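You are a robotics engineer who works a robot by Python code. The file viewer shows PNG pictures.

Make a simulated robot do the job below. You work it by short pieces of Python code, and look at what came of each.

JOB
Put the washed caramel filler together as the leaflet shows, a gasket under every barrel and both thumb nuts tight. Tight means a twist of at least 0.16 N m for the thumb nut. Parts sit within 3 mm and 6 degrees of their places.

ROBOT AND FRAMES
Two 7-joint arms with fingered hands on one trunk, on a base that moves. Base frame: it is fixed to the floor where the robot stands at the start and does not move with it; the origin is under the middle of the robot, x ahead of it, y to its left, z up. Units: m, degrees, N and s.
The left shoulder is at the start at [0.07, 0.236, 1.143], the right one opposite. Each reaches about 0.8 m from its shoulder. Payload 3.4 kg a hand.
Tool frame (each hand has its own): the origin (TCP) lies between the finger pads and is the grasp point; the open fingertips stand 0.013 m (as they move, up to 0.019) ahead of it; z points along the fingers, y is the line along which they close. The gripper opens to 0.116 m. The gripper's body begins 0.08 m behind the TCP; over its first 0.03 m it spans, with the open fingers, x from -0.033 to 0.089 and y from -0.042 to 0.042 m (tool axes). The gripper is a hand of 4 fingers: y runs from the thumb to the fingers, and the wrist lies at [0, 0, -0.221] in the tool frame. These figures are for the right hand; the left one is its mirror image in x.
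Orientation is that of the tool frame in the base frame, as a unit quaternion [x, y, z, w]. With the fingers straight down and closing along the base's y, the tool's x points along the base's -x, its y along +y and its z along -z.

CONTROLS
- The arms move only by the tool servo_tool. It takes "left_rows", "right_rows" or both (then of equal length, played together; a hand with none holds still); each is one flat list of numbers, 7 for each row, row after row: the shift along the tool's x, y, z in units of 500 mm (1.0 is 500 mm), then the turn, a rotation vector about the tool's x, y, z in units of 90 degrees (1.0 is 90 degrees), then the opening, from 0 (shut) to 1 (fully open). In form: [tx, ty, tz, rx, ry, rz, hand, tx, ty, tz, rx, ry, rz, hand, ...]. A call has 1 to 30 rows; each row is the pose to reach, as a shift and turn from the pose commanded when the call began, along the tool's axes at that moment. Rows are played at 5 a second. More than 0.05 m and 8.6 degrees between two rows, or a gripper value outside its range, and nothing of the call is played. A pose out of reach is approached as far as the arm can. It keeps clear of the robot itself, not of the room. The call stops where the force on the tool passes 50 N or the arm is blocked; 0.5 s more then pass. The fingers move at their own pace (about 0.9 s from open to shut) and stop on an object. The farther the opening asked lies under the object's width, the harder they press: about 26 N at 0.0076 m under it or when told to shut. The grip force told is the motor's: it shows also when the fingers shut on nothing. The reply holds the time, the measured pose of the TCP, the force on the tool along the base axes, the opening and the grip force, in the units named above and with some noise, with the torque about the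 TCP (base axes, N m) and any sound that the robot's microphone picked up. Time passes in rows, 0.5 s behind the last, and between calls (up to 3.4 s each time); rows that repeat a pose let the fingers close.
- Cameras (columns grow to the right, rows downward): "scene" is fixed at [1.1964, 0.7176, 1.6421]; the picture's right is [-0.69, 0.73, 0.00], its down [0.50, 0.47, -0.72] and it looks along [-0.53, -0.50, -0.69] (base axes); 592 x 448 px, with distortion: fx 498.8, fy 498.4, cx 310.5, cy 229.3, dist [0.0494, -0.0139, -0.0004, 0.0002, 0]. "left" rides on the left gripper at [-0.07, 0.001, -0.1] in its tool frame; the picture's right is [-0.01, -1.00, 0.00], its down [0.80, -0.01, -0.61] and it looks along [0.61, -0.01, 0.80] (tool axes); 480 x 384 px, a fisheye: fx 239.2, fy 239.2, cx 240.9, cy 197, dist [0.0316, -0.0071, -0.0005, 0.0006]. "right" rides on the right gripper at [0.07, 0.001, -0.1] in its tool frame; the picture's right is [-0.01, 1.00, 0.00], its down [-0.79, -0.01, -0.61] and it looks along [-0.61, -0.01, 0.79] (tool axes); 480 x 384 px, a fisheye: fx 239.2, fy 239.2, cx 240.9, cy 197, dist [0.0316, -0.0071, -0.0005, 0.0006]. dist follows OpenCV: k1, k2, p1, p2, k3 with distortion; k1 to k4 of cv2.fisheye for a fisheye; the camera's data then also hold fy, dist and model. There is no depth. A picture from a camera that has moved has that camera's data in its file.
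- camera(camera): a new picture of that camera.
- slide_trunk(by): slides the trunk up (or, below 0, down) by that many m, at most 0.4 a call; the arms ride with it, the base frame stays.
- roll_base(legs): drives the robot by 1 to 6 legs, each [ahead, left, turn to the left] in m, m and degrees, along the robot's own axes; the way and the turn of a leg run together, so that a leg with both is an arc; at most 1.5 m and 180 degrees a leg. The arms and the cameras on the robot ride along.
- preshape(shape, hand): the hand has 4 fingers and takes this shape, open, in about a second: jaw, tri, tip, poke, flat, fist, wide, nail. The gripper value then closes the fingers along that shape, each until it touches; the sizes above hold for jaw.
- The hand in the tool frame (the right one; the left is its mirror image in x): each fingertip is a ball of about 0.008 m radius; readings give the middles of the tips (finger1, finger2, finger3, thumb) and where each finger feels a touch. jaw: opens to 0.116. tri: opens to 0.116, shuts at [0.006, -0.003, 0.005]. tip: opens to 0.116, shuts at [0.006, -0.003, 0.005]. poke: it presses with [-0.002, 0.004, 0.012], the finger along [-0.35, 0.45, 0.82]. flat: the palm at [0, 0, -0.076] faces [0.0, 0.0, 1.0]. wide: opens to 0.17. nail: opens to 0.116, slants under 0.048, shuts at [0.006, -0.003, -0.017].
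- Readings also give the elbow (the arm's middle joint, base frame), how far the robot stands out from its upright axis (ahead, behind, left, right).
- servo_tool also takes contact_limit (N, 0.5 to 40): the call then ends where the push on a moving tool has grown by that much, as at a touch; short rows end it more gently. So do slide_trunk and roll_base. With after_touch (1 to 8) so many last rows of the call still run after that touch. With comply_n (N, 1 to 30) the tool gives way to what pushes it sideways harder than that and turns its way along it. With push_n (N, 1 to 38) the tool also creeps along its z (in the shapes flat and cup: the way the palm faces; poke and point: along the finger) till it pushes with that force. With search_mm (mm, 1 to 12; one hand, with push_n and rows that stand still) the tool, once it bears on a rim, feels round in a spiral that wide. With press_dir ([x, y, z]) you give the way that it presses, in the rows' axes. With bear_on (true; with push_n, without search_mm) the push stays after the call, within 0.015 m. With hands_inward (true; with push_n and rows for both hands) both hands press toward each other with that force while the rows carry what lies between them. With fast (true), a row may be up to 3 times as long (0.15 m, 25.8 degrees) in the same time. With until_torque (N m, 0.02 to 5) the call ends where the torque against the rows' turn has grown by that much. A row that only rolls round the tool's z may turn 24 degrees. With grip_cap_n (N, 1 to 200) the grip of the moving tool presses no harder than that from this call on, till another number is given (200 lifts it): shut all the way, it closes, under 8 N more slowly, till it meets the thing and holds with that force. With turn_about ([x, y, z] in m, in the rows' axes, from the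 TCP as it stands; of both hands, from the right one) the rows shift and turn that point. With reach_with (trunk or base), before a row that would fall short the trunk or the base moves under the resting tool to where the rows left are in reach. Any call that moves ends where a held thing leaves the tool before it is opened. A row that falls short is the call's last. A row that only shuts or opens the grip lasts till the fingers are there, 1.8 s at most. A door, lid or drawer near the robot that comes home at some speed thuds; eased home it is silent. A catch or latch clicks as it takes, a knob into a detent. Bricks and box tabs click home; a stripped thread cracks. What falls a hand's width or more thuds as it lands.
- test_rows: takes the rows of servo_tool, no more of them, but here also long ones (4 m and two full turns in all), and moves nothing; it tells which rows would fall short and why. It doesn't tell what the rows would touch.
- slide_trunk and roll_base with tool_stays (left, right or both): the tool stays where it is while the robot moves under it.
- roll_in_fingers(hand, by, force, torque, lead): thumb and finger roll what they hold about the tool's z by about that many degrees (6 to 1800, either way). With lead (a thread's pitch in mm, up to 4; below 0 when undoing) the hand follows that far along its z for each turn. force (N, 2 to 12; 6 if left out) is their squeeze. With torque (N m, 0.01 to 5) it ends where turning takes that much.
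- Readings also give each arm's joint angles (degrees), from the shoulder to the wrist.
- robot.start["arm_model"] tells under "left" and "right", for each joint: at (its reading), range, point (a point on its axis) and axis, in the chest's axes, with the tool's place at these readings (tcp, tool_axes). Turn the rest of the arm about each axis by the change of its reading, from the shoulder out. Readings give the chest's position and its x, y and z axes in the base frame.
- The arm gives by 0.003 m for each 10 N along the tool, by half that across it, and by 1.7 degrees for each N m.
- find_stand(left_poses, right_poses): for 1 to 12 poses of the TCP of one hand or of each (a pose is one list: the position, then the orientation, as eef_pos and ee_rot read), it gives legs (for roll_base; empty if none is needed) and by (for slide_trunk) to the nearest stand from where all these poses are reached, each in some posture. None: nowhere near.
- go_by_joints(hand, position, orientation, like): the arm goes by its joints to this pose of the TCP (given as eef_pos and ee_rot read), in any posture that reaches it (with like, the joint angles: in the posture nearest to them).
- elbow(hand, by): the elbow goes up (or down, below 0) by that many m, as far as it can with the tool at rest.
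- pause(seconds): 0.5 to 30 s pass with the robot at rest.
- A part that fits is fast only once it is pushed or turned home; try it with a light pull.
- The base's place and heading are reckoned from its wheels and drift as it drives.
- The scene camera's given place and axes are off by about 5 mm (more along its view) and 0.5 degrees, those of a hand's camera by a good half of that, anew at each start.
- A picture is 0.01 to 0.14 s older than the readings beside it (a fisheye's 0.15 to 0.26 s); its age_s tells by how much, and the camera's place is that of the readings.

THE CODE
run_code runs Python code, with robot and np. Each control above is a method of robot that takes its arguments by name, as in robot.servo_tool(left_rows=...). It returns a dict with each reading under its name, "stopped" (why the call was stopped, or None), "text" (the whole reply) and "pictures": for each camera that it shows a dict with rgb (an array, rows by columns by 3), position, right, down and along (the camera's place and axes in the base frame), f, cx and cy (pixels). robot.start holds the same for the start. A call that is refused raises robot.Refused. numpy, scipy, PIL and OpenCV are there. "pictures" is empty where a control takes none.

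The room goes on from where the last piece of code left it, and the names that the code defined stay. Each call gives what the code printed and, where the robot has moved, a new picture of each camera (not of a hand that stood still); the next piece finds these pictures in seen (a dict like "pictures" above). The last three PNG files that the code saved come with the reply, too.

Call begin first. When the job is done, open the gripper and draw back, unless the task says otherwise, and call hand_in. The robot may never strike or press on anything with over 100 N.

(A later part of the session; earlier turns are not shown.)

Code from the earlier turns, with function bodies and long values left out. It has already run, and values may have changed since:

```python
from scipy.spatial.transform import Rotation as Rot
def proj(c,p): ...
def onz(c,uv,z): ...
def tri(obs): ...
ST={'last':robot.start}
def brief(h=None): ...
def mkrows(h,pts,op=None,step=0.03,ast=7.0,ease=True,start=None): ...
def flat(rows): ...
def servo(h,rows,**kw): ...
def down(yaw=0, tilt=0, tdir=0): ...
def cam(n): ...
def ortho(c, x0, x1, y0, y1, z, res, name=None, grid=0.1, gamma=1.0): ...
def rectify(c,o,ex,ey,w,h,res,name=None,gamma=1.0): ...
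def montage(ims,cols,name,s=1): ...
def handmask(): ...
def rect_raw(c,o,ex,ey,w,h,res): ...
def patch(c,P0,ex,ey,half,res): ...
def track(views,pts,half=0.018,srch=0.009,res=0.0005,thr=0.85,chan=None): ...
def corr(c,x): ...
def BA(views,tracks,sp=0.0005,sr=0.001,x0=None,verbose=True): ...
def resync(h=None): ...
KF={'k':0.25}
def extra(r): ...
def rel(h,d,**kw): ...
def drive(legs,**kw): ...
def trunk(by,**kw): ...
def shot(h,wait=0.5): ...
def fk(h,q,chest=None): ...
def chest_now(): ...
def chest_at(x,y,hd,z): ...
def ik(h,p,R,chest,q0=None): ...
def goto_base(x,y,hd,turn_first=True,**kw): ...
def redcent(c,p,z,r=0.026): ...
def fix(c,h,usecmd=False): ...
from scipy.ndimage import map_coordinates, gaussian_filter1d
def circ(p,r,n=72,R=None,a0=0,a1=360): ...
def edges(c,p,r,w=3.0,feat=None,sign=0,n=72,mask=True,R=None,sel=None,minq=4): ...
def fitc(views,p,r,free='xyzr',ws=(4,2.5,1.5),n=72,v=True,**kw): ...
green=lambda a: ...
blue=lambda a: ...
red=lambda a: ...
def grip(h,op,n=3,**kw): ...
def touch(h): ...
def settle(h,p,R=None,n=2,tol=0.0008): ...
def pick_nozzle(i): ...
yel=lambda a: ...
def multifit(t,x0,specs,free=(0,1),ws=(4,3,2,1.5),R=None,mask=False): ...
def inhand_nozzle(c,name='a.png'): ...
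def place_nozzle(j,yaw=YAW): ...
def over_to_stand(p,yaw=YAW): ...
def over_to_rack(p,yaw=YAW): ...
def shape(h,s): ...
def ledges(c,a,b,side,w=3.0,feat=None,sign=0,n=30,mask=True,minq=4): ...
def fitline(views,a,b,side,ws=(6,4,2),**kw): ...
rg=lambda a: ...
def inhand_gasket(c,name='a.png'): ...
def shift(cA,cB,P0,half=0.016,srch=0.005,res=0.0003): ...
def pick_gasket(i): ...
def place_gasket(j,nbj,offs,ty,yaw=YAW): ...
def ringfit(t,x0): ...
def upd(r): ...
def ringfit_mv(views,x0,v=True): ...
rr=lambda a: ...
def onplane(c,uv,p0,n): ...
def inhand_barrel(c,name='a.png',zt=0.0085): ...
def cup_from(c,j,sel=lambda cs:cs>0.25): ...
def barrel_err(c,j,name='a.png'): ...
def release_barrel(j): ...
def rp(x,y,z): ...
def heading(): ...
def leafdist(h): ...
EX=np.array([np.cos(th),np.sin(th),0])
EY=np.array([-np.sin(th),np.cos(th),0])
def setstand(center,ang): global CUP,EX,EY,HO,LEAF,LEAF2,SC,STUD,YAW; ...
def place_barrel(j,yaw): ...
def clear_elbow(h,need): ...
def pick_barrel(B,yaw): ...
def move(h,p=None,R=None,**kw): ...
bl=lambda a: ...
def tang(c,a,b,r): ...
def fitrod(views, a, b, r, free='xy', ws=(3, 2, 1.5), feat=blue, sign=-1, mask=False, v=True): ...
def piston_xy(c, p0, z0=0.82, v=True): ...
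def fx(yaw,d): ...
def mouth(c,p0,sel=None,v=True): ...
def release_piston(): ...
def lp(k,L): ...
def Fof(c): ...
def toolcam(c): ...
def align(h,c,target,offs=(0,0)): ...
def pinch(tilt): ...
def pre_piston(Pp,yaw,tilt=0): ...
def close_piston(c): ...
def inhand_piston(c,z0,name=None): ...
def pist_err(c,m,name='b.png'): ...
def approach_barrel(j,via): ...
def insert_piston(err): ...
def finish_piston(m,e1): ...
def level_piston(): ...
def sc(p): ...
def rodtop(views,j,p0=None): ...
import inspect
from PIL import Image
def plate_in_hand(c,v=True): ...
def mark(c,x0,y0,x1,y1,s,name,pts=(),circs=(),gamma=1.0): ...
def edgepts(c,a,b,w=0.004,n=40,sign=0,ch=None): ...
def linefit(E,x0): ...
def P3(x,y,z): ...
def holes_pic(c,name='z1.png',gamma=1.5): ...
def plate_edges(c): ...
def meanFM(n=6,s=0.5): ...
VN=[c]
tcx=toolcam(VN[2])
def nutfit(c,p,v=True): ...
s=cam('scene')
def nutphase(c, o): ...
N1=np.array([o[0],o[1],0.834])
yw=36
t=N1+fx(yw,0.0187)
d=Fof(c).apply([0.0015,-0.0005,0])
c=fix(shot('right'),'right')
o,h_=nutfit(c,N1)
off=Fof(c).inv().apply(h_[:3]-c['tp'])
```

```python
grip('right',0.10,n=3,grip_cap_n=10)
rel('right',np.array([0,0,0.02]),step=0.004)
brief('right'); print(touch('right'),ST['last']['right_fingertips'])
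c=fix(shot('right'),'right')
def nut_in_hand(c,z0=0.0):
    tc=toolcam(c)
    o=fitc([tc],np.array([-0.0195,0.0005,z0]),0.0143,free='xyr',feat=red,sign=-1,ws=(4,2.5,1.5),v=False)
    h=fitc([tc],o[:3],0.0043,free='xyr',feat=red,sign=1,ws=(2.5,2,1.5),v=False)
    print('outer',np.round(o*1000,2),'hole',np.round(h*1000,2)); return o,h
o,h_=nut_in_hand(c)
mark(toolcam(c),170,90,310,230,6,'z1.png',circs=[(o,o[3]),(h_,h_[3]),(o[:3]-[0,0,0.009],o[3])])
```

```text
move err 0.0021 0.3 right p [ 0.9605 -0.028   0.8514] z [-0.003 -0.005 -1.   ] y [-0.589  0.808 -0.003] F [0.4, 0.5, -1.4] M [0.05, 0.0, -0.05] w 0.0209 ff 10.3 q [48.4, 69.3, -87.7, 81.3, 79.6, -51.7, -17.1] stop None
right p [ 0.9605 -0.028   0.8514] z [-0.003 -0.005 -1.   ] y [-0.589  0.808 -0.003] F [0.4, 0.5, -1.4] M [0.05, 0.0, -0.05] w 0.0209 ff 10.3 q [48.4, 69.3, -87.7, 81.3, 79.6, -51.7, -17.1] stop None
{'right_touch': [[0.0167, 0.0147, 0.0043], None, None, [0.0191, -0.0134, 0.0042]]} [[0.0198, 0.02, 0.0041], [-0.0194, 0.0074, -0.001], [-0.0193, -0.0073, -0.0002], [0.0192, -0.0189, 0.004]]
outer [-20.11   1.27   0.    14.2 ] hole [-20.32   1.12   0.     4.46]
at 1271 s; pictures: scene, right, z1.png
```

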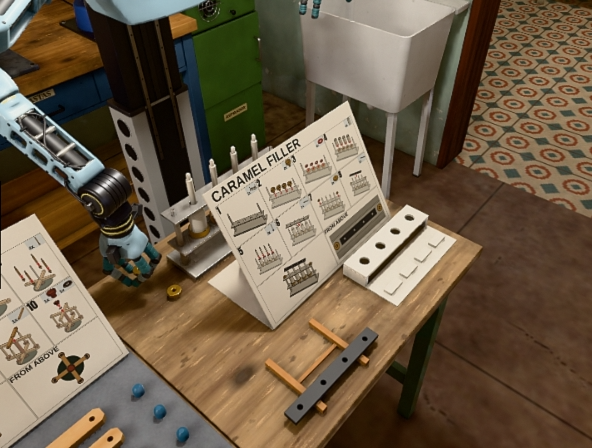

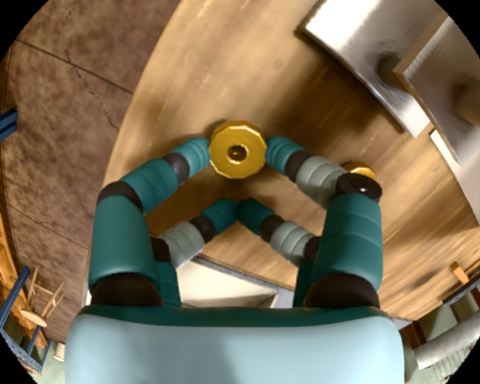

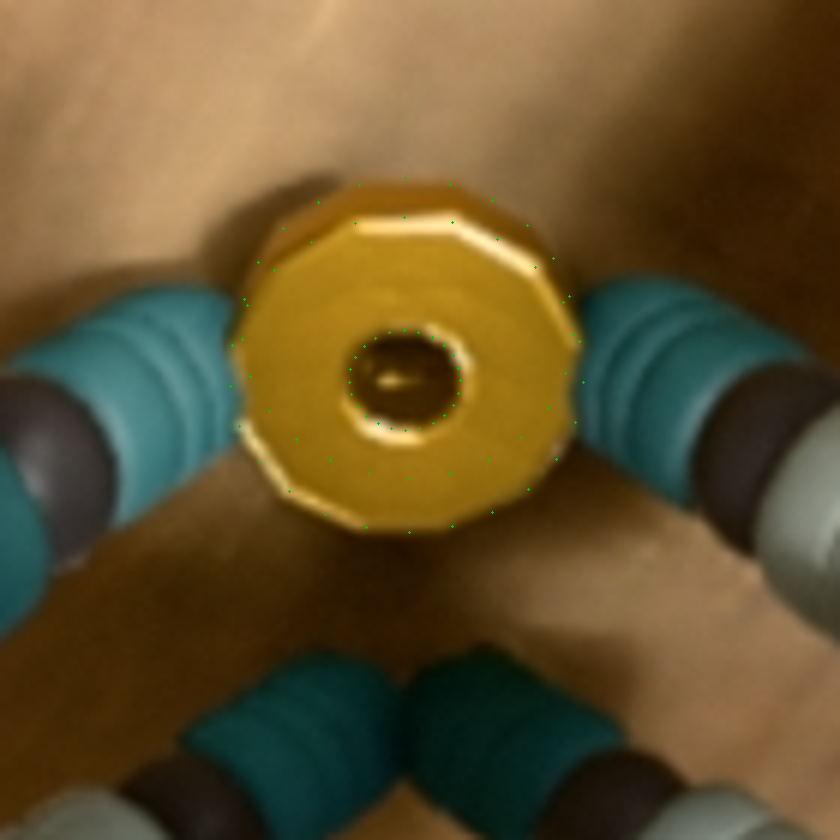

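```python
KF['k']=0.3
NH=np.array([-0.0202,0.0012,0.0])
move('right',np.array([0.96,-0.04,0.93]),down(36),step=0.02)
move('right',np.array([0.95,-0.03,1.03]),down(20),step=0.02)
VS_=[]
for p,yw in (([0.915,-0.003,1.02],2.5),([0.89,0.02,1.025],40),([0.885,-0.03,1.025],-30)):
    move('right',np.array(p),down(yw),step=0.01,contact_limit=3)
    VS_.append(fix(shot('right'),'right'))
print(leafdist('right'))
W_=Image.new('RGB',(1800,900))
for i,cc in enumerate(VS_): W_.paste(mark(cc,180,20,300,200,5,None,pts=[P3(0.14,0,0.987),P3(0.14,0,0.972)],gamma=1.5),(600*i,0))
W_.save('z1.png')
```

```text
move err 0.0010 0.3 right p [ 0.9607 -0.04    0.9293] z [-0.003 -0.005 -1.   ] y [-0.589  0.808 -0.003] F [0.6, 0.1, -0.8] M [0.04, 0.03, -0.02] w 0.0209 ff 10.4 q [52.5, 80.7, -83.6, 96.7, 79.6, -60.3, -14.0] stop None
  move err 0.0017 0.0 right p [ 0.9503 -0.0317  1.0302] z [ 0.  0. -1.] y [-0.343  0.939  0.   ] F [0.0, 0.7, -0.4] M [-0.04, 0.0, 0.02] w 0.0209 ff 9.7 q [59.4, 86.7, -75.1, 105.9, 83.9, -75.3, 3.5] stop None
  move err 0.0017 0.3 right p [ 0.915  -0.0045  1.0193] z [-0.002  0.004 -1.   ] y [-0.044  0.999  0.004] F [-0.3, 0.1, -0.3] M [-0.01, 0.01, -0.04] w 0.0209 ff 9.9 q [59.3, 78.4, -74.2, 102.7, 80.8, -77.1, 25.7] stop None
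  move err 0.0011 0.3 right p [0.8903 0.021  1.0247] z [ 0.001 -0.002 -1.   ] y [-0.639  0.769 -0.002] F [-0.5, -0.7, 0.0] M [0.03, 0.02, 0.02] w 0.0203 ff 9.6 q [64.3, 72.1, -77.0, 98.9, 80.4, -79.9, -9.2] stop None
  move err 0.0022 0.3 right p [ 0.8842 -0.028   1.0248] z [ 0.003 -0.003 -1.   ] y [ 0.5    0.866 -0.001] F [-0.1, -0.1, -0.3] M [0.01, -0.01, 0.02] w 0.0203 ff 9.7 q [58.4, 80.3, -74.0, 111.6, 79.3, -78.0, 65.4] stop None
[0.326 0.212 0.138]
at 1284 s; pictures: scene, right, z1.png
```

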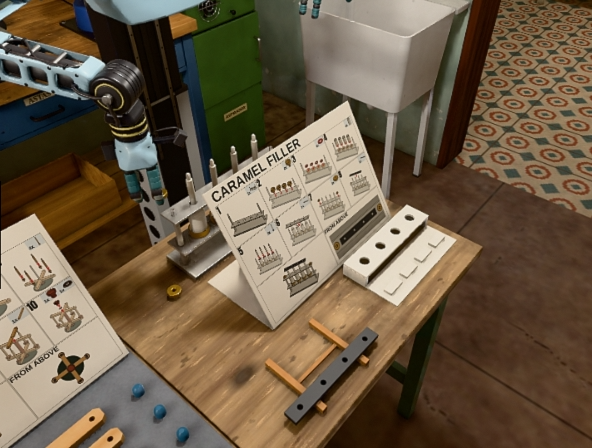

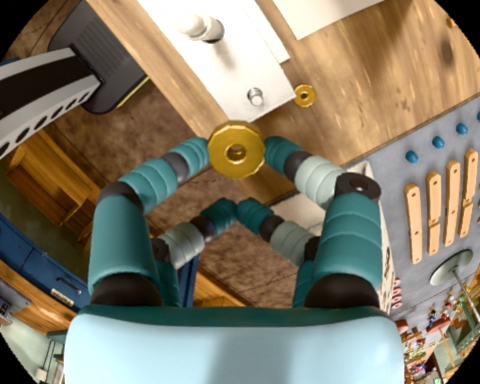

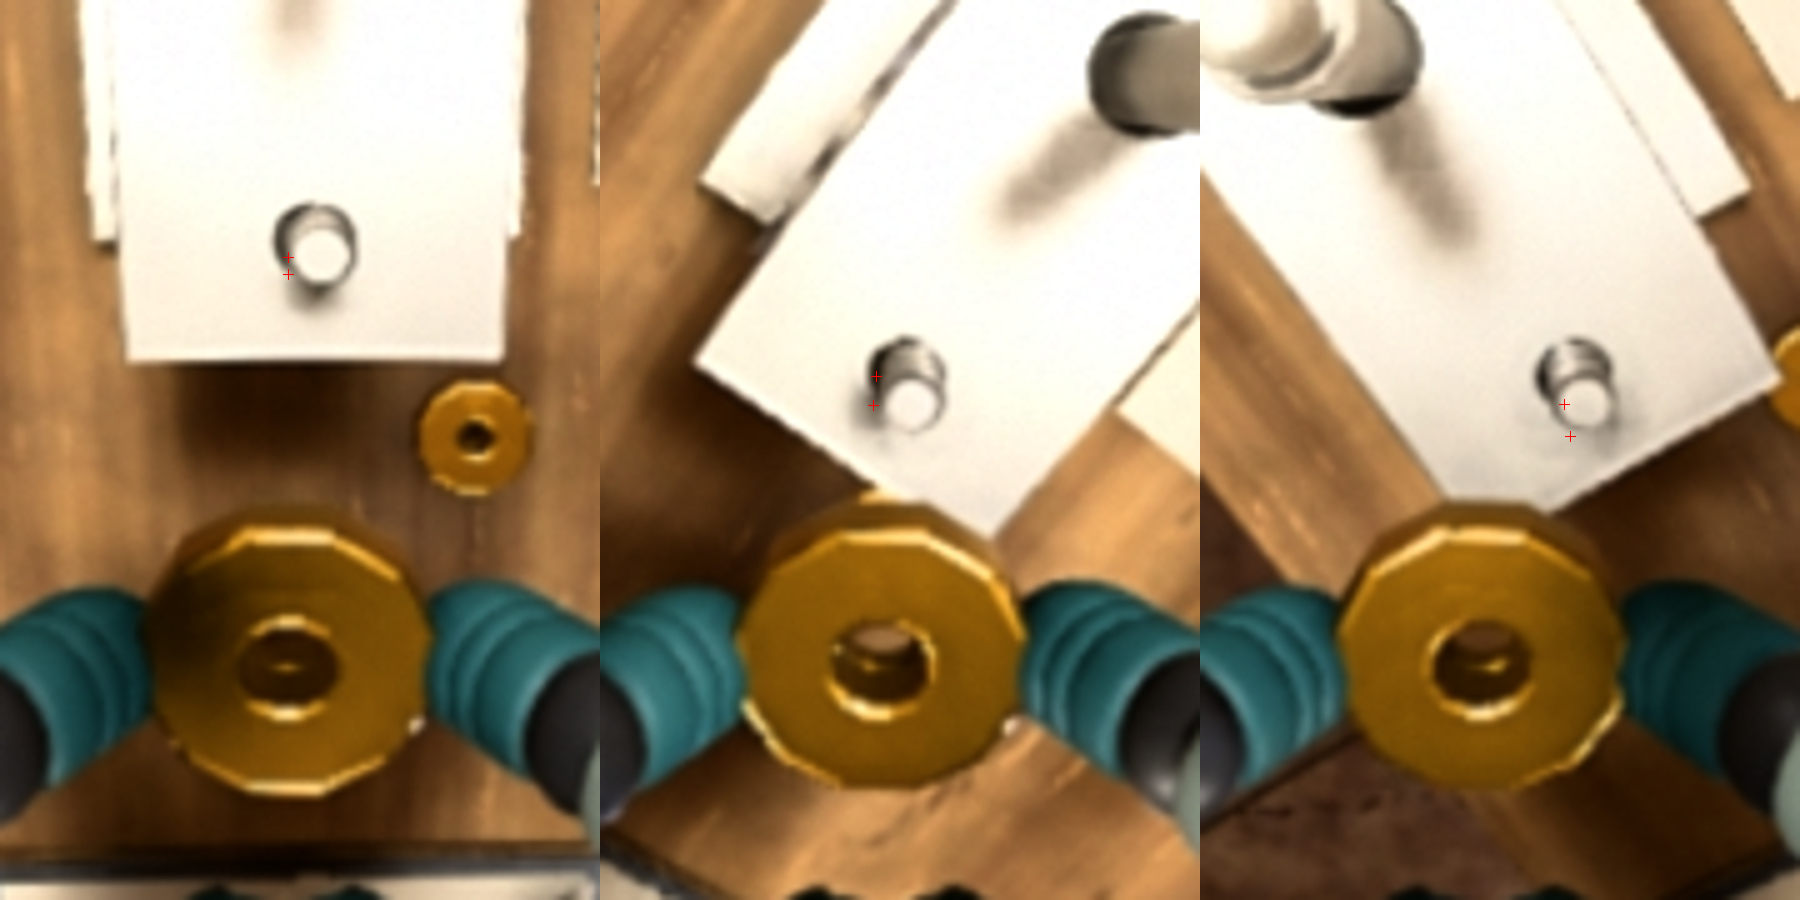

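```python
obs=[(VS_[0],(243.9,70.7)),(VS_[1],(241.7,100.5)),(VS_[2],(256.7,100.1))]
print(tri(obs)); 
for cc,uv in obs: print(onz(cc,uv,0.987))
# plate corners in view 0 and relation to the stud
cL=onz(VS_[0],(180+128/5-.5,20+360/5-.5),0.972); cR=onz(VS_[0],(180+504/5-.5,20+359/5-.5),0.972); st0=onz(VS_[0],obs[0][1],0.987)
print(cL,cR,np.linalg.norm(cL-cR),st0-(cL+cR)/2, onz(VS_[0],(180+315/5-.5,20+243/5-.5),0.972)-(cL+cR)/2)
S2=np.mean([onz(cc,uv,0.987) for cc,uv in obs],0)
o,h_=nut_in_hand(VS_[2])
yw=2.5
t=S2-Rot.from_euler('z',yw,degrees=True).apply([o[0],o[1],0]); t[2]=1.016
move('right',np.array([t[0],t[1],1.025]),down(yw),step=0.01,contact_limit=3)
KF['k']=0.3
move('right',t,down(yw),step=0.004,contact_limit=2.5)
c=fix(shot('right'),'right'); o,h_=nut_in_hand(c)
mark(c,170,20,310,200,6,'z1.png',pts=[S2,cL,cR],gamma=1.5)
```

```text
(array([0.8596, 0.0007, 0.9855]), [[-0.1, -0.4], [-0.3, 0.2], [0.2, -0.0]])
[0.8596 0.0007 0.987 ]
[0.8591 0.0005 0.987 ]
[0.8591 0.0007 0.987 ]
[ 0.8752 -0.0225  0.972 ] [0.8733 0.0244 0.972 ] 0.046957961300900186 [-0.0147 -0.0002  0.015 ] [-0.0143 -0.0007  0.    ]
outer [-20.87   0.52   0.    13.86] hole [-20.86   0.69   0.     4.63]
  move err 0.0006 0.3 right p [0.8804 0.001  1.0255] z [ 0.002  0.004 -1.   ] y [-0.042  0.999  0.004] F [0.0, 0.0, 0.3] M [0.01, -0.02, 0.0] w 0.0203 ff 9.6 q [62.1, 74.9, -76.1, 105.0, 79.4, -79.0, 31.7] stop None
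  move err 0.0008 0.3 right p [0.8795 0.0011 1.0164] z [ 0.002  0.004 -1.   ] y [-0.042  0.999  0.004] F [-0.3, -0.3, -1.3] M [0.01, 0.01, 0.02] w 0.0203 ff 9.9 q [61.2, 74.5, -76.5, 104.6, 78.7, -77.9, 31.9] stop None
outer [-20.31   0.37   0.    14.22] hole [-20.36   0.58   0.     4.52]
at 1288 s; pictures: scene, right, z1.png
```

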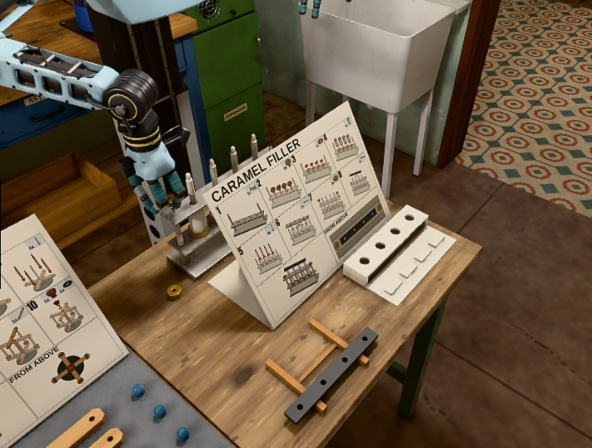

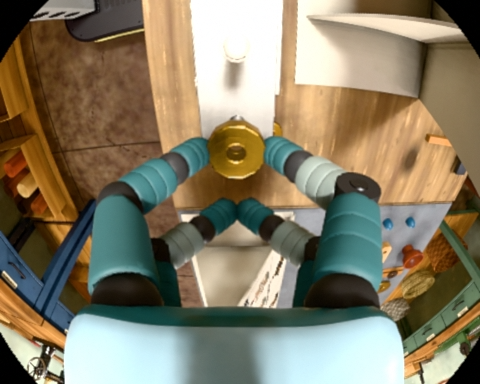

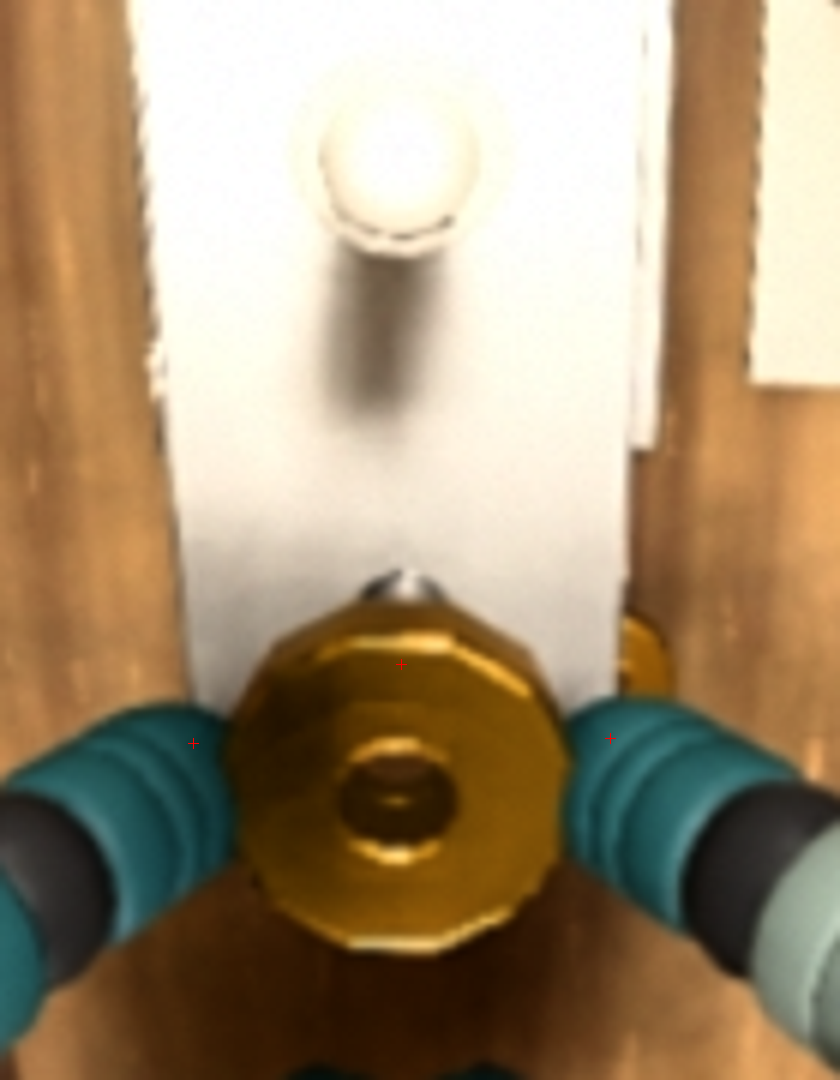

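```python
e=onz(c,(170+403/6-.5,20+570/6-.5),0.972); e0=onz(VS_[0],(180+315/5-.5,20+202/5-.5),0.972)
st=st0+(e-e0); nutw=c['tp']+Fof(c).apply([o[0],o[1],0]); print(st,nutw,st-nutw)
KF['k']=0
d=st-nutw; d[2]=-0.006
rel('right',d)
try: rel('right',np.array([0,0,-0.022]),step=0.001,contact_limit=2.0)
except Exception as e: print('EXC',e)
print(meanFM(3))
c=fix(shot('right'),'right'); o,h_=nut_in_hand(c)
mark(c,170,60,310,220,6,'z1.png',pts=[S2,cL,cR],gamma=1.2)
s=cam('scene'); mark(s,130,160,220,250,10,'z0.png')
```

```text
[0.8591 0.0013 0.987 ] [0.8593 0.0003 1.0165] [-0.0002  0.001  -0.0295]
  move err 0.0003 0.2 right p [0.8796 0.0023 1.0101] z [ 0.002  0.004 -1.   ] y [-0.042  0.999  0.004] F [0.1, -0.1, -1.2] M [0.0, 0.01, -0.01] w 0.0203 ff 10.0 q [60.7, 74.0, -76.8, 103.8, 78.3, -77.2, 31.7] stop None
  !! stopped in row 12 (right hand): the force on the tool changed by as much as was asked; the commanded pose now lies on the row's line, as far along as the tool got []
  move err 0.0146 0.2 right p [0.8788 0.0027 1.0027] z [ 0.002  0.004 -1.   ] y [-0.042  0.999  0.004] F [0.3, -0.5, -0.3] M [-0.06, 0.03, 0.0] w 0.0203 ff 10.2 q [60.0, 73.4, -77.0, 103.0, 77.9, -76.3, 31.6] stop stopped in row 12 (right hand): the force on the tool changed by as much as was asked; the commanded pose now lies on the row's line, as far along as the tool got
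(array([ 0.2467, -0.09  ,  0.23  ]), array([0.0033, 0.    , 0.02  ]), array([0.8788, 0.0027, 1.0027]))
outer [-20.24   0.41   0.    14.18] hole [-20.22   0.49   0.     4.43]
at 1293 s; pictures: scene, right, z1.png, z0.png
```

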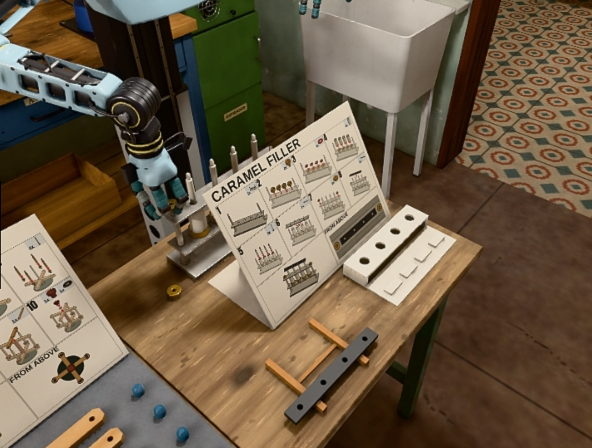

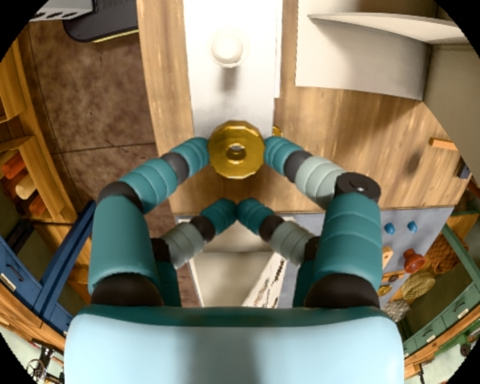

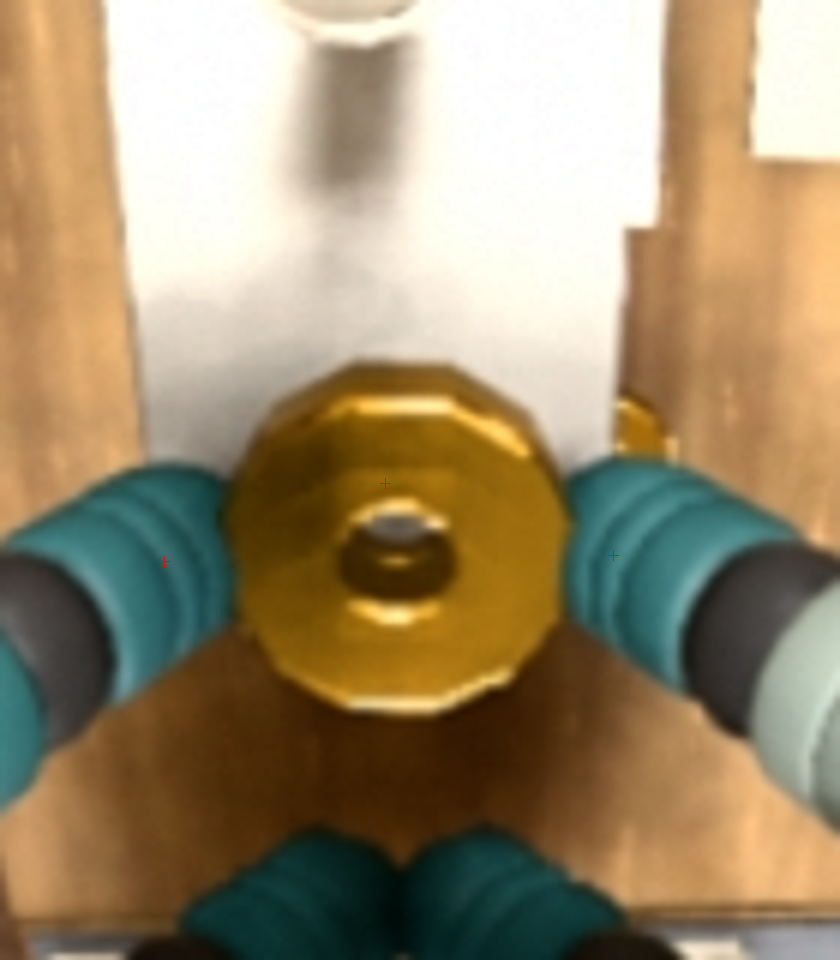

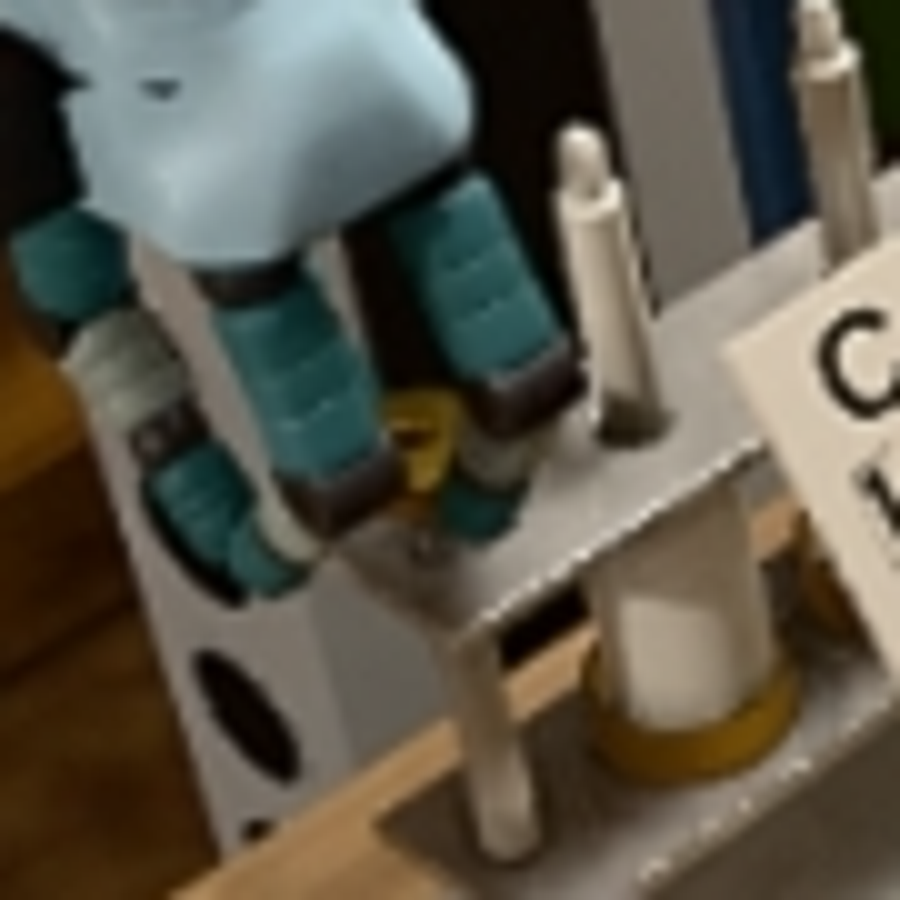

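```python
def plate_mid(c,xs,zp=0.972):
    out=[]
    for s in (-1,1):
        E=edgepts(c,P3(xs[0],s*0.0235+PY0,zp),P3(xs[1],s*0.0235+PY0,zp),w=0.004,n=30,sign=-s,ch=2)
        d=(E[:,:3]-SC)@EY; out.append(np.median(d))
    return out
PY0=(S2-SC)@EY
print('ref',np.round(plate_mid(VS_[0],(0.138,0.15)),4),(st0-SC)@EY)
pm=plate_mid(c,(0.125,0.137)); nutw=c['tp']+Fof(c).apply([o[0],o[1],0])
print(np.round(pm,4),np.mean(pm),(nutw-SC)@EY,(nutw-SC)@EX,(S2-SC)@EX)
tc=toolcam(c)
mark(tc,215,130,260,175,20,'z1.png',circs=[(np.array([-0.0202,0.0004,-0.0157]),0.003),(np.array([-0.0202,0.0004,-0.014]),0.0043),(np.array([-0.0202,0.0004,0]),0.0043)],gamma=0.8)
```

```text
ref [-0.0205  0.0265] 0.003674332035725754
[-0.0204  0.0261] 0.0028660926631528597 0.004669301660075408 0.1373247031703048 0.1375546085850114
at 1293 s; pictures: z1.png
```

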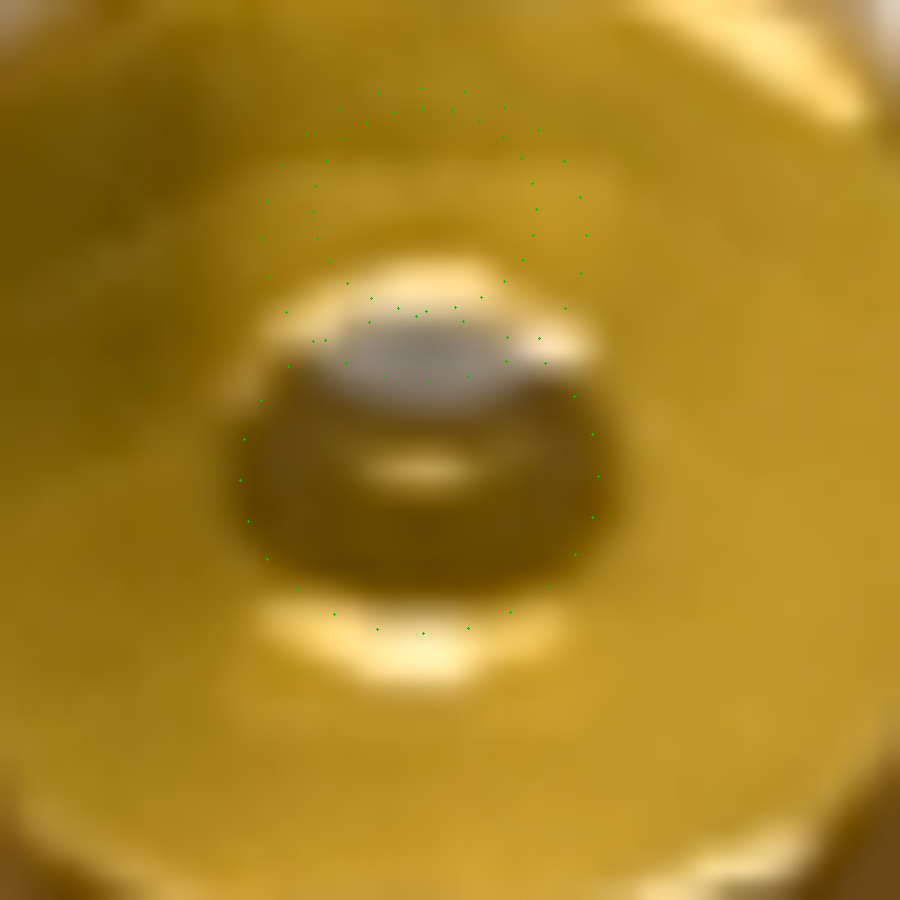

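```python
rel('right',-EY*0.0011+np.array([0,0,0.0007]),step=0.0006)
try: rel('right',np.array([0,0,-0.010]),step=0.0007,contact_limit=2.5)
except Exception as e: print('EXC',e)
print(meanFM(3))
c=fix(shot('right'),'right'); o,h_=nut_in_hand(c)
pm=plate_mid(c,(0.125,0.137)); nutw=c['tp']+Fof(c).apply([o[0],o[1],0])
print(np.round(pm,4),np.mean(pm)+0.0007,(nutw-SC)@EY,(nutw-SC)@EX,(S2-SC)@EX)
mark(c,170,60,310,220,6,'z1.png',gamma=1.2)
s=cam('scene'); mark(s,130,160,220,250,10,'z0.png')
```

```text
move err 0.0017 0.0 right p [0.88   0.0008 1.0024] z [ 0.002  0.004 -1.   ] y [-0.042  0.999  0.004] F [-0.2, -0.2, -0.2] M [0.0, 0.02, 0.04] w 0.0203 ff 10.2 q [60.0, 73.5, -77.0, 103.3, 77.8, -76.3, 31.8] stop None
  move err 0.0012 0.0 right p [0.8783 0.0013 0.9944] z [ 0.002  0.004 -1.   ] y [-0.042  0.999  0.004] F [-0.8, -0.7, 0.0] M [0.01, 0.01, 0.01] w 0.0203 ff 9.7 q [59.0, 72.9, -77.4, 102.5, 77.1, -75.1, 31.8] stop None
(array([-0.1267, -0.7733, -0.5867]), array([-0.0233, -0.0167,  0.0233]), array([0.8783, 0.0014, 0.9943]))
outer [-20.41   0.42   0.    14.22] hole [-20.53   0.62   0.     4.47]
[-0.0201  0.0264] 0.003866092663152858 0.00378569940765555 0.13632959720648977 0.1375546085850114
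at 1300 s; pictures: scene, right, z1.png, z0.png
```

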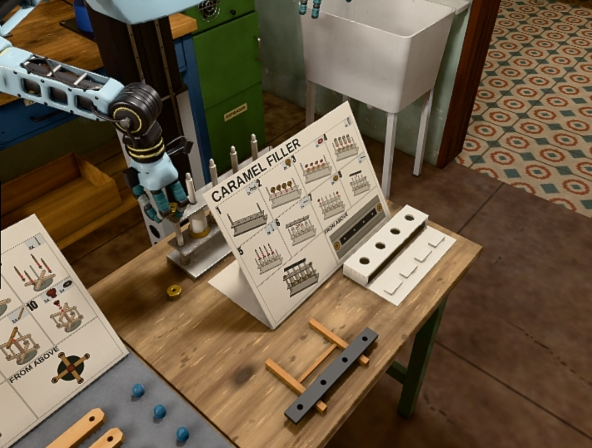

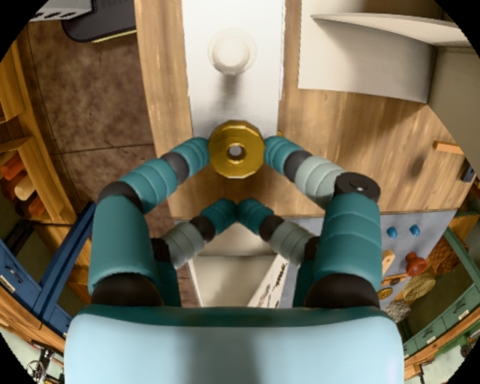

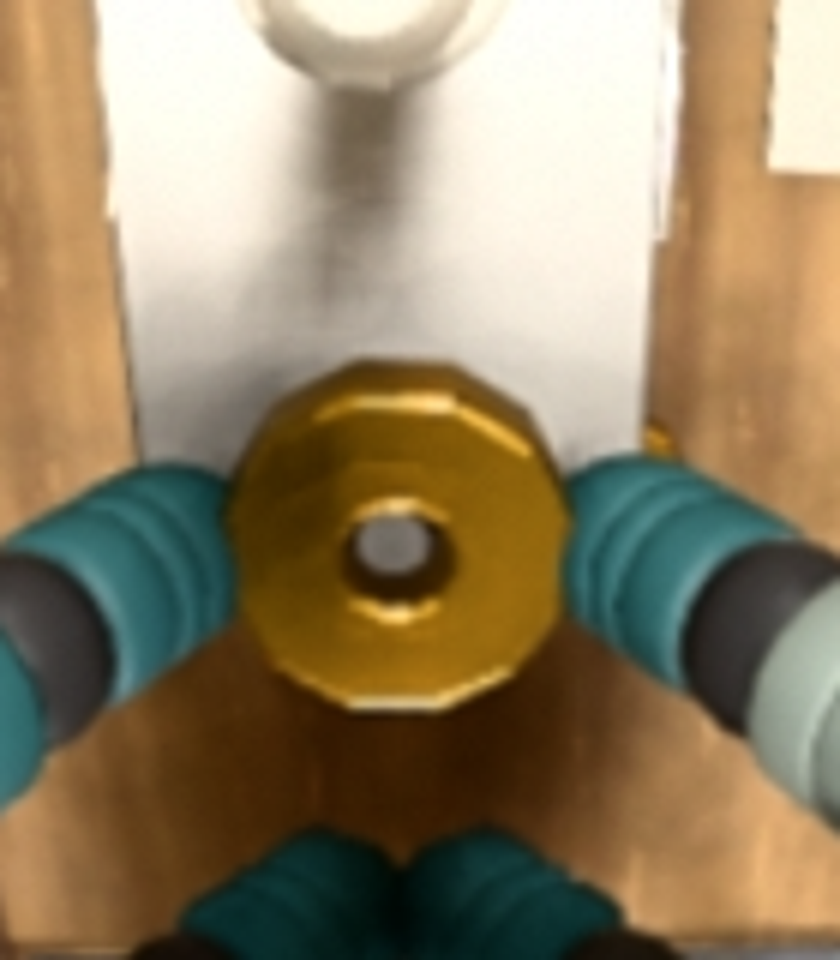

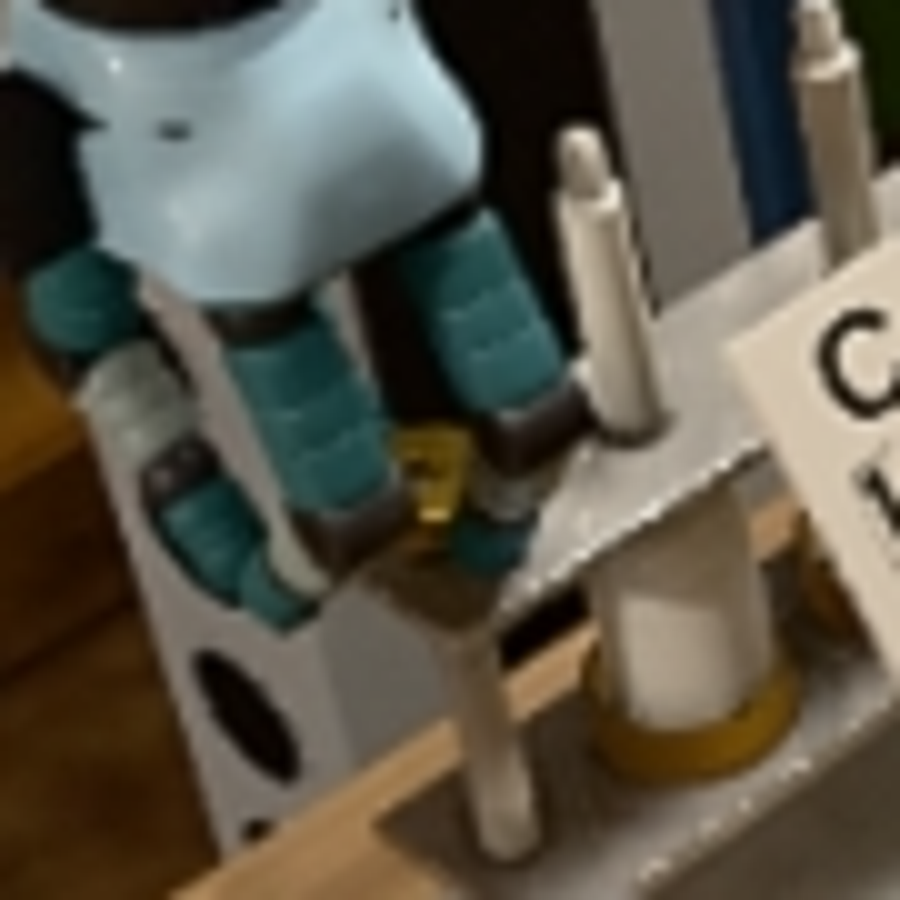

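```python
try: rel('right',np.array([0,-0.0002,-0.009]),step=0.0006,contact_limit=2.5)
except Exception as e: print('EXC',e)
print(meanFM(3),touch('right'),ST['last'].get('sound'))
c=fix(shot('right'),'right'); o,h_=nut_in_hand(c)
mark(c,170,60,310,220,6,'z1.png',gamma=1.2)
s=cam('scene'); mark(s,130,160,220,250,10,'z0.png')
```

```text
!! stopped in row 7 (right hand): the force on the tool changed by as much as was asked; the commanded pose now lies on the row's line, as far along as the tool got []
  move err 0.0085 0.0 right p [0.8789 0.001  0.9929] z [ 0.002  0.004 -1.   ] y [-0.042  0.999  0.004] F [-0.2, 0.3, -0.4] M [-0.01, 0.01, -0.01] w 0.0203 ff 10.1 q [58.8, 73.0, -77.4, 102.6, 77.0, -74.8, 31.8] stop stopped in row 7 (right hand): the force on the tool changed by as much as was asked; the commanded pose now lies on the row's line, as far along as the tool got
(array([-0.1567,  0.3767,  0.03  ]), array([ 0.0133,  0.01  , -0.01  ]), array([0.8789, 0.001 , 0.9929])) {'right_touch': [[0.018, 0.015, 0.0042], None, None, [0.0183, -0.0137, 0.0052]]} None
outer [-20.37   0.57   0.    14.19] hole [-20.39   0.84   0.     4.47]
at 1304 s; pictures: scene, z1.png, z0.png
```

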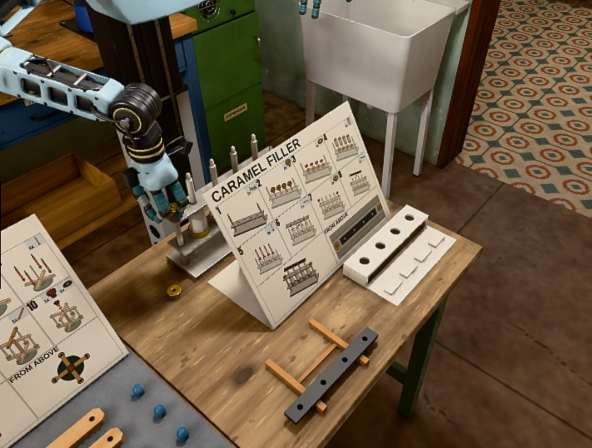

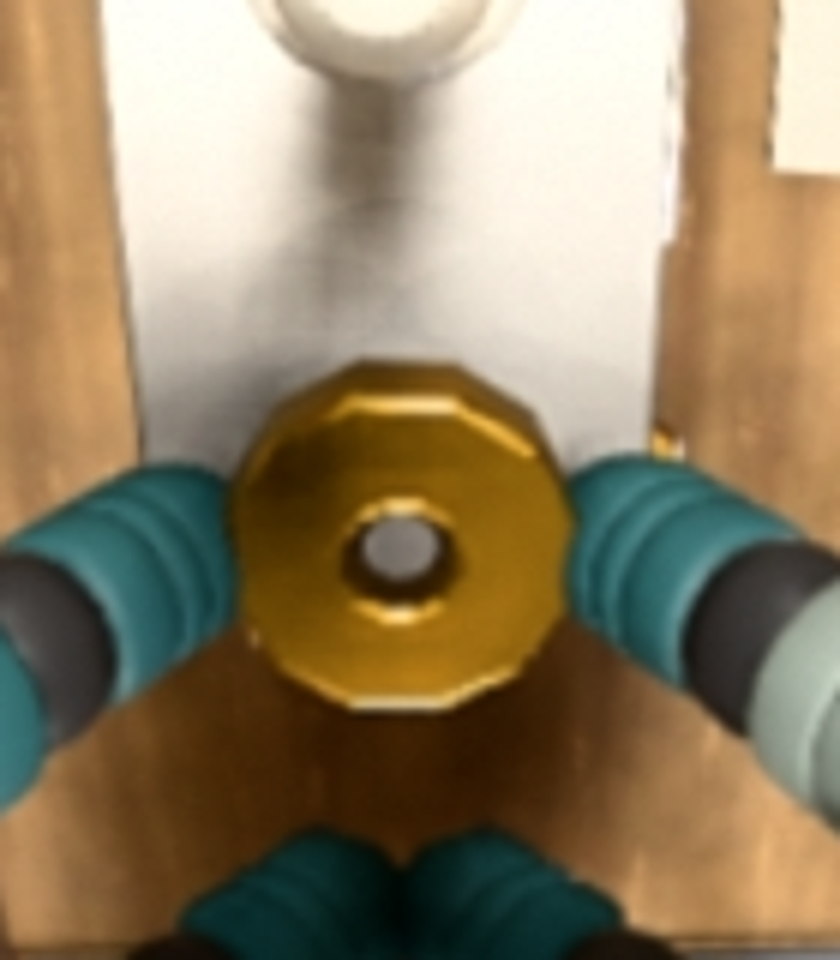

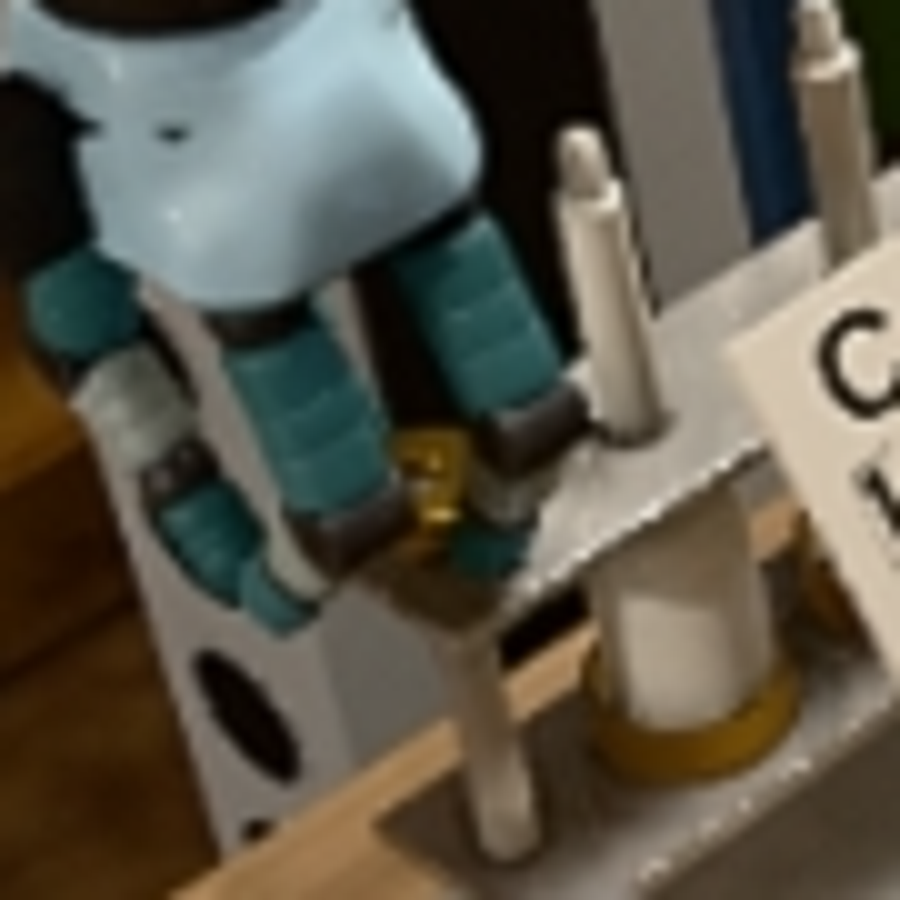

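```python
AX=[0.0200,0.0005,0.006]
def rows_turn(deg,op,step=7.5,pre=0,post=0,dz=0.0,op_pre=None):
    n=int(np.ceil(abs(deg)/step-1e-6)); R=[]
    for i in range(pre): R+= [0,0,0,0,0,0,op if op_pre is None else op_pre]
    for i in range(1,n+1): R+=[0,0,dz*i/n/0.5,0,0,deg*i/n/90,op]
    for i in range(post): R+=[0,0,dz/0.5,0,0,deg/90,op]
    return R
def state(r=None):
    r=r or ST['last']; p=np.array(r['right_eef_pos']); R=Rot.from_quat(r['right_ee_rot'])
    x=-R.apply([1,0,0]); yaw=np.degrees(np.arctan2(x[1],x[0])); a=R.apply(AX)
    F=np.array(r.get('right_mean force',r['right_contact_force'])); M=np.array(r['right_moment'])
    Mn=M-np.cross(a,F)
    print('  yaw %.1f axis %s z %.4f F %s Mz %.3f Mnut %.3f w %.4f ff %.1f stop %s %s'%(yaw,np.round((p+a)[:2],4),p[2],np.round(F,1),M[2],Mn[2],r['right_grip_width'],r['right_finger_force'],r['stopped'],[ (k,v) for k,v in r.items() if 'sound' in k or 'heard' in k]))
    return yaw
def raw(rows,**kw):
    r=robot.servo_tool(right_rows=[float(x) for x in rows],**kw); upd(r); return r
r=raw(rows_turn(45,0.10,post=3),turn_about=AX,push_n=2,until_torque=0.10)
state(); print(r['text'][-600:])
c=fix(shot('right'),'right'); o,h_=nut_in_hand(c); mark(c,170,60,310,220,6,'z1.png',gamma=1.2)
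```

```text
yaw -42.5 axis [ 0.8584 -0.0002] z 0.9917 F [0.3 1.  2.1] Mz -0.010 Mnut 0.009 w 0.0203 ff 9.6 stop None []
0.0203, 0.0053], [-0.0194, 0.0074, -0.001], [-0.0193, -0.0073, -0.0002], [0.0176, -0.0196, 0.0037]]
right_touch: [[0.018, 0.0143, 0.0052], -, -, [0.0192, -0.0136, 0.004]]
right_joint angles: [55.5, 74.6, -74.8, 106.3, 75.8, -75.0, 78.6]
right_elbow: [1.021, -0.2659, 1.3018]
right joints allow a turn about the tool's z of: [90.0, -250.0]
trunk travel left (down, up): [-0.856, 0.084]
robot x, y, heading: [0.5392, -0.4565, 93.6]
stands out: [0.497, 0.263, 0.55, 0.559]
chest position: [0.5395, -0.4548, 1.3501]
chest axes: [[-0.0654, 0.9979, -0.0022], [-0.9979, -0.0654, 0.0002], [0.0, 0.0022, 1.0]]
outer [-20.86   0.97   0.    13.84] hole [-20.78   0.95   0.     4.59]
at 1307 s; pictures: scene, right, z1.png
```

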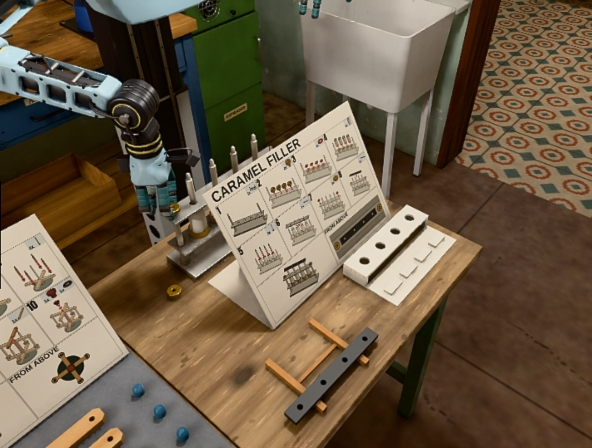

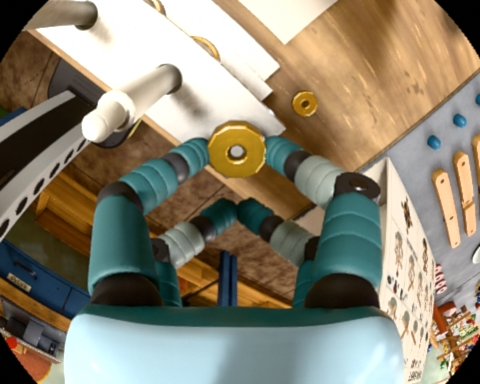

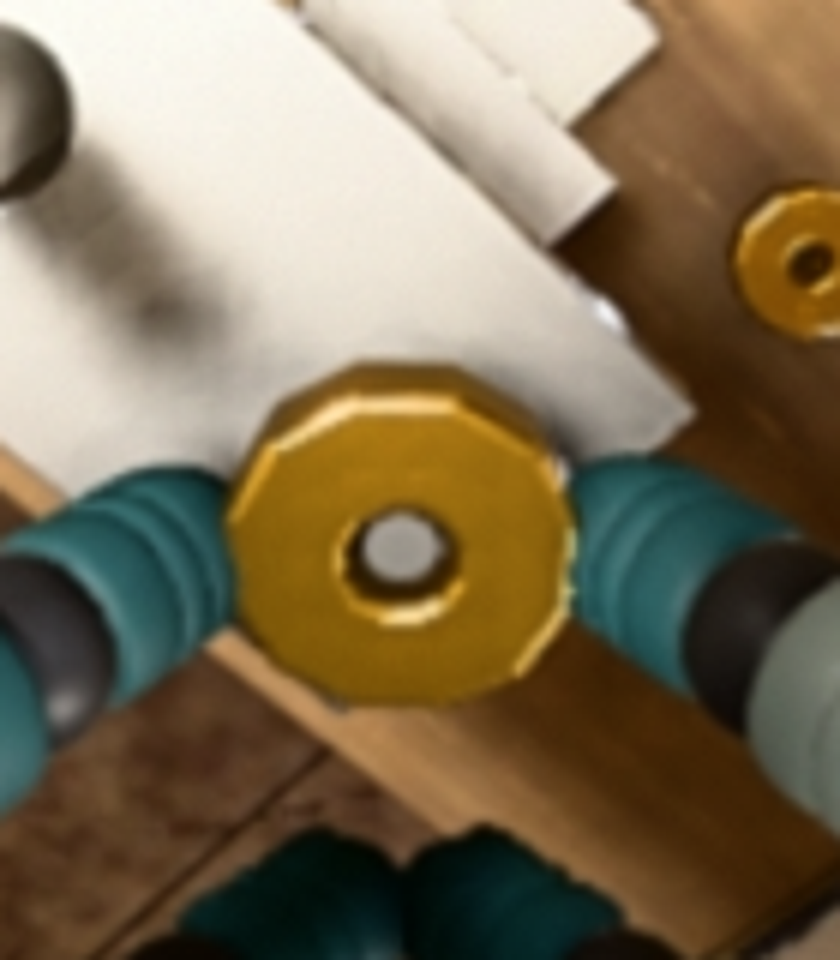

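```python
OPN=0.33
def back(deg=90):
    r=raw([0,0,0,0,0,0,OPN]*3)
    r=raw(rows_turn(-deg,OPN,post=1),turn_about=AX)
    return r
def nut_off(c,ztop):
    tc=toolcam(c); z0=ztop-c['tp'][2]
    o=fitc([tc],np.array([-0.0195,0.0005,z0]),0.0143,free='xyr',feat=red,sign=-1,ws=(4,2.5,1.5),v=False)
    ph=nutphase(tc,o)
    print('  nut off',np.round(o*1000,2),'phase %.1f (%.2f)'%(ph[0],ph[1]*1e3)); return o,ph[0]
back(); state(); print(touch('right'))
c=fix(shot('right'),'right'); nut_off(c,0.992); mark(c,170,60,310,220,6,'z1.png',gamma=1.2)
s=cam('scene'); mark(s,100,100,260,260,6,'z0.png')
```

```text
yaw 47.5 axis [ 0.8585 -0.0006] z 0.9922 F [0.2 0.4 1.3] Mz -0.030 Mnut -0.027 w 0.0385 ff 0.1 stop None []
{}
  nut off [-20.07   0.52   0.33  14.19] phase 13.8 (0.14)
at 1312 s; pictures: scene, right, z1.png, z0.png
```

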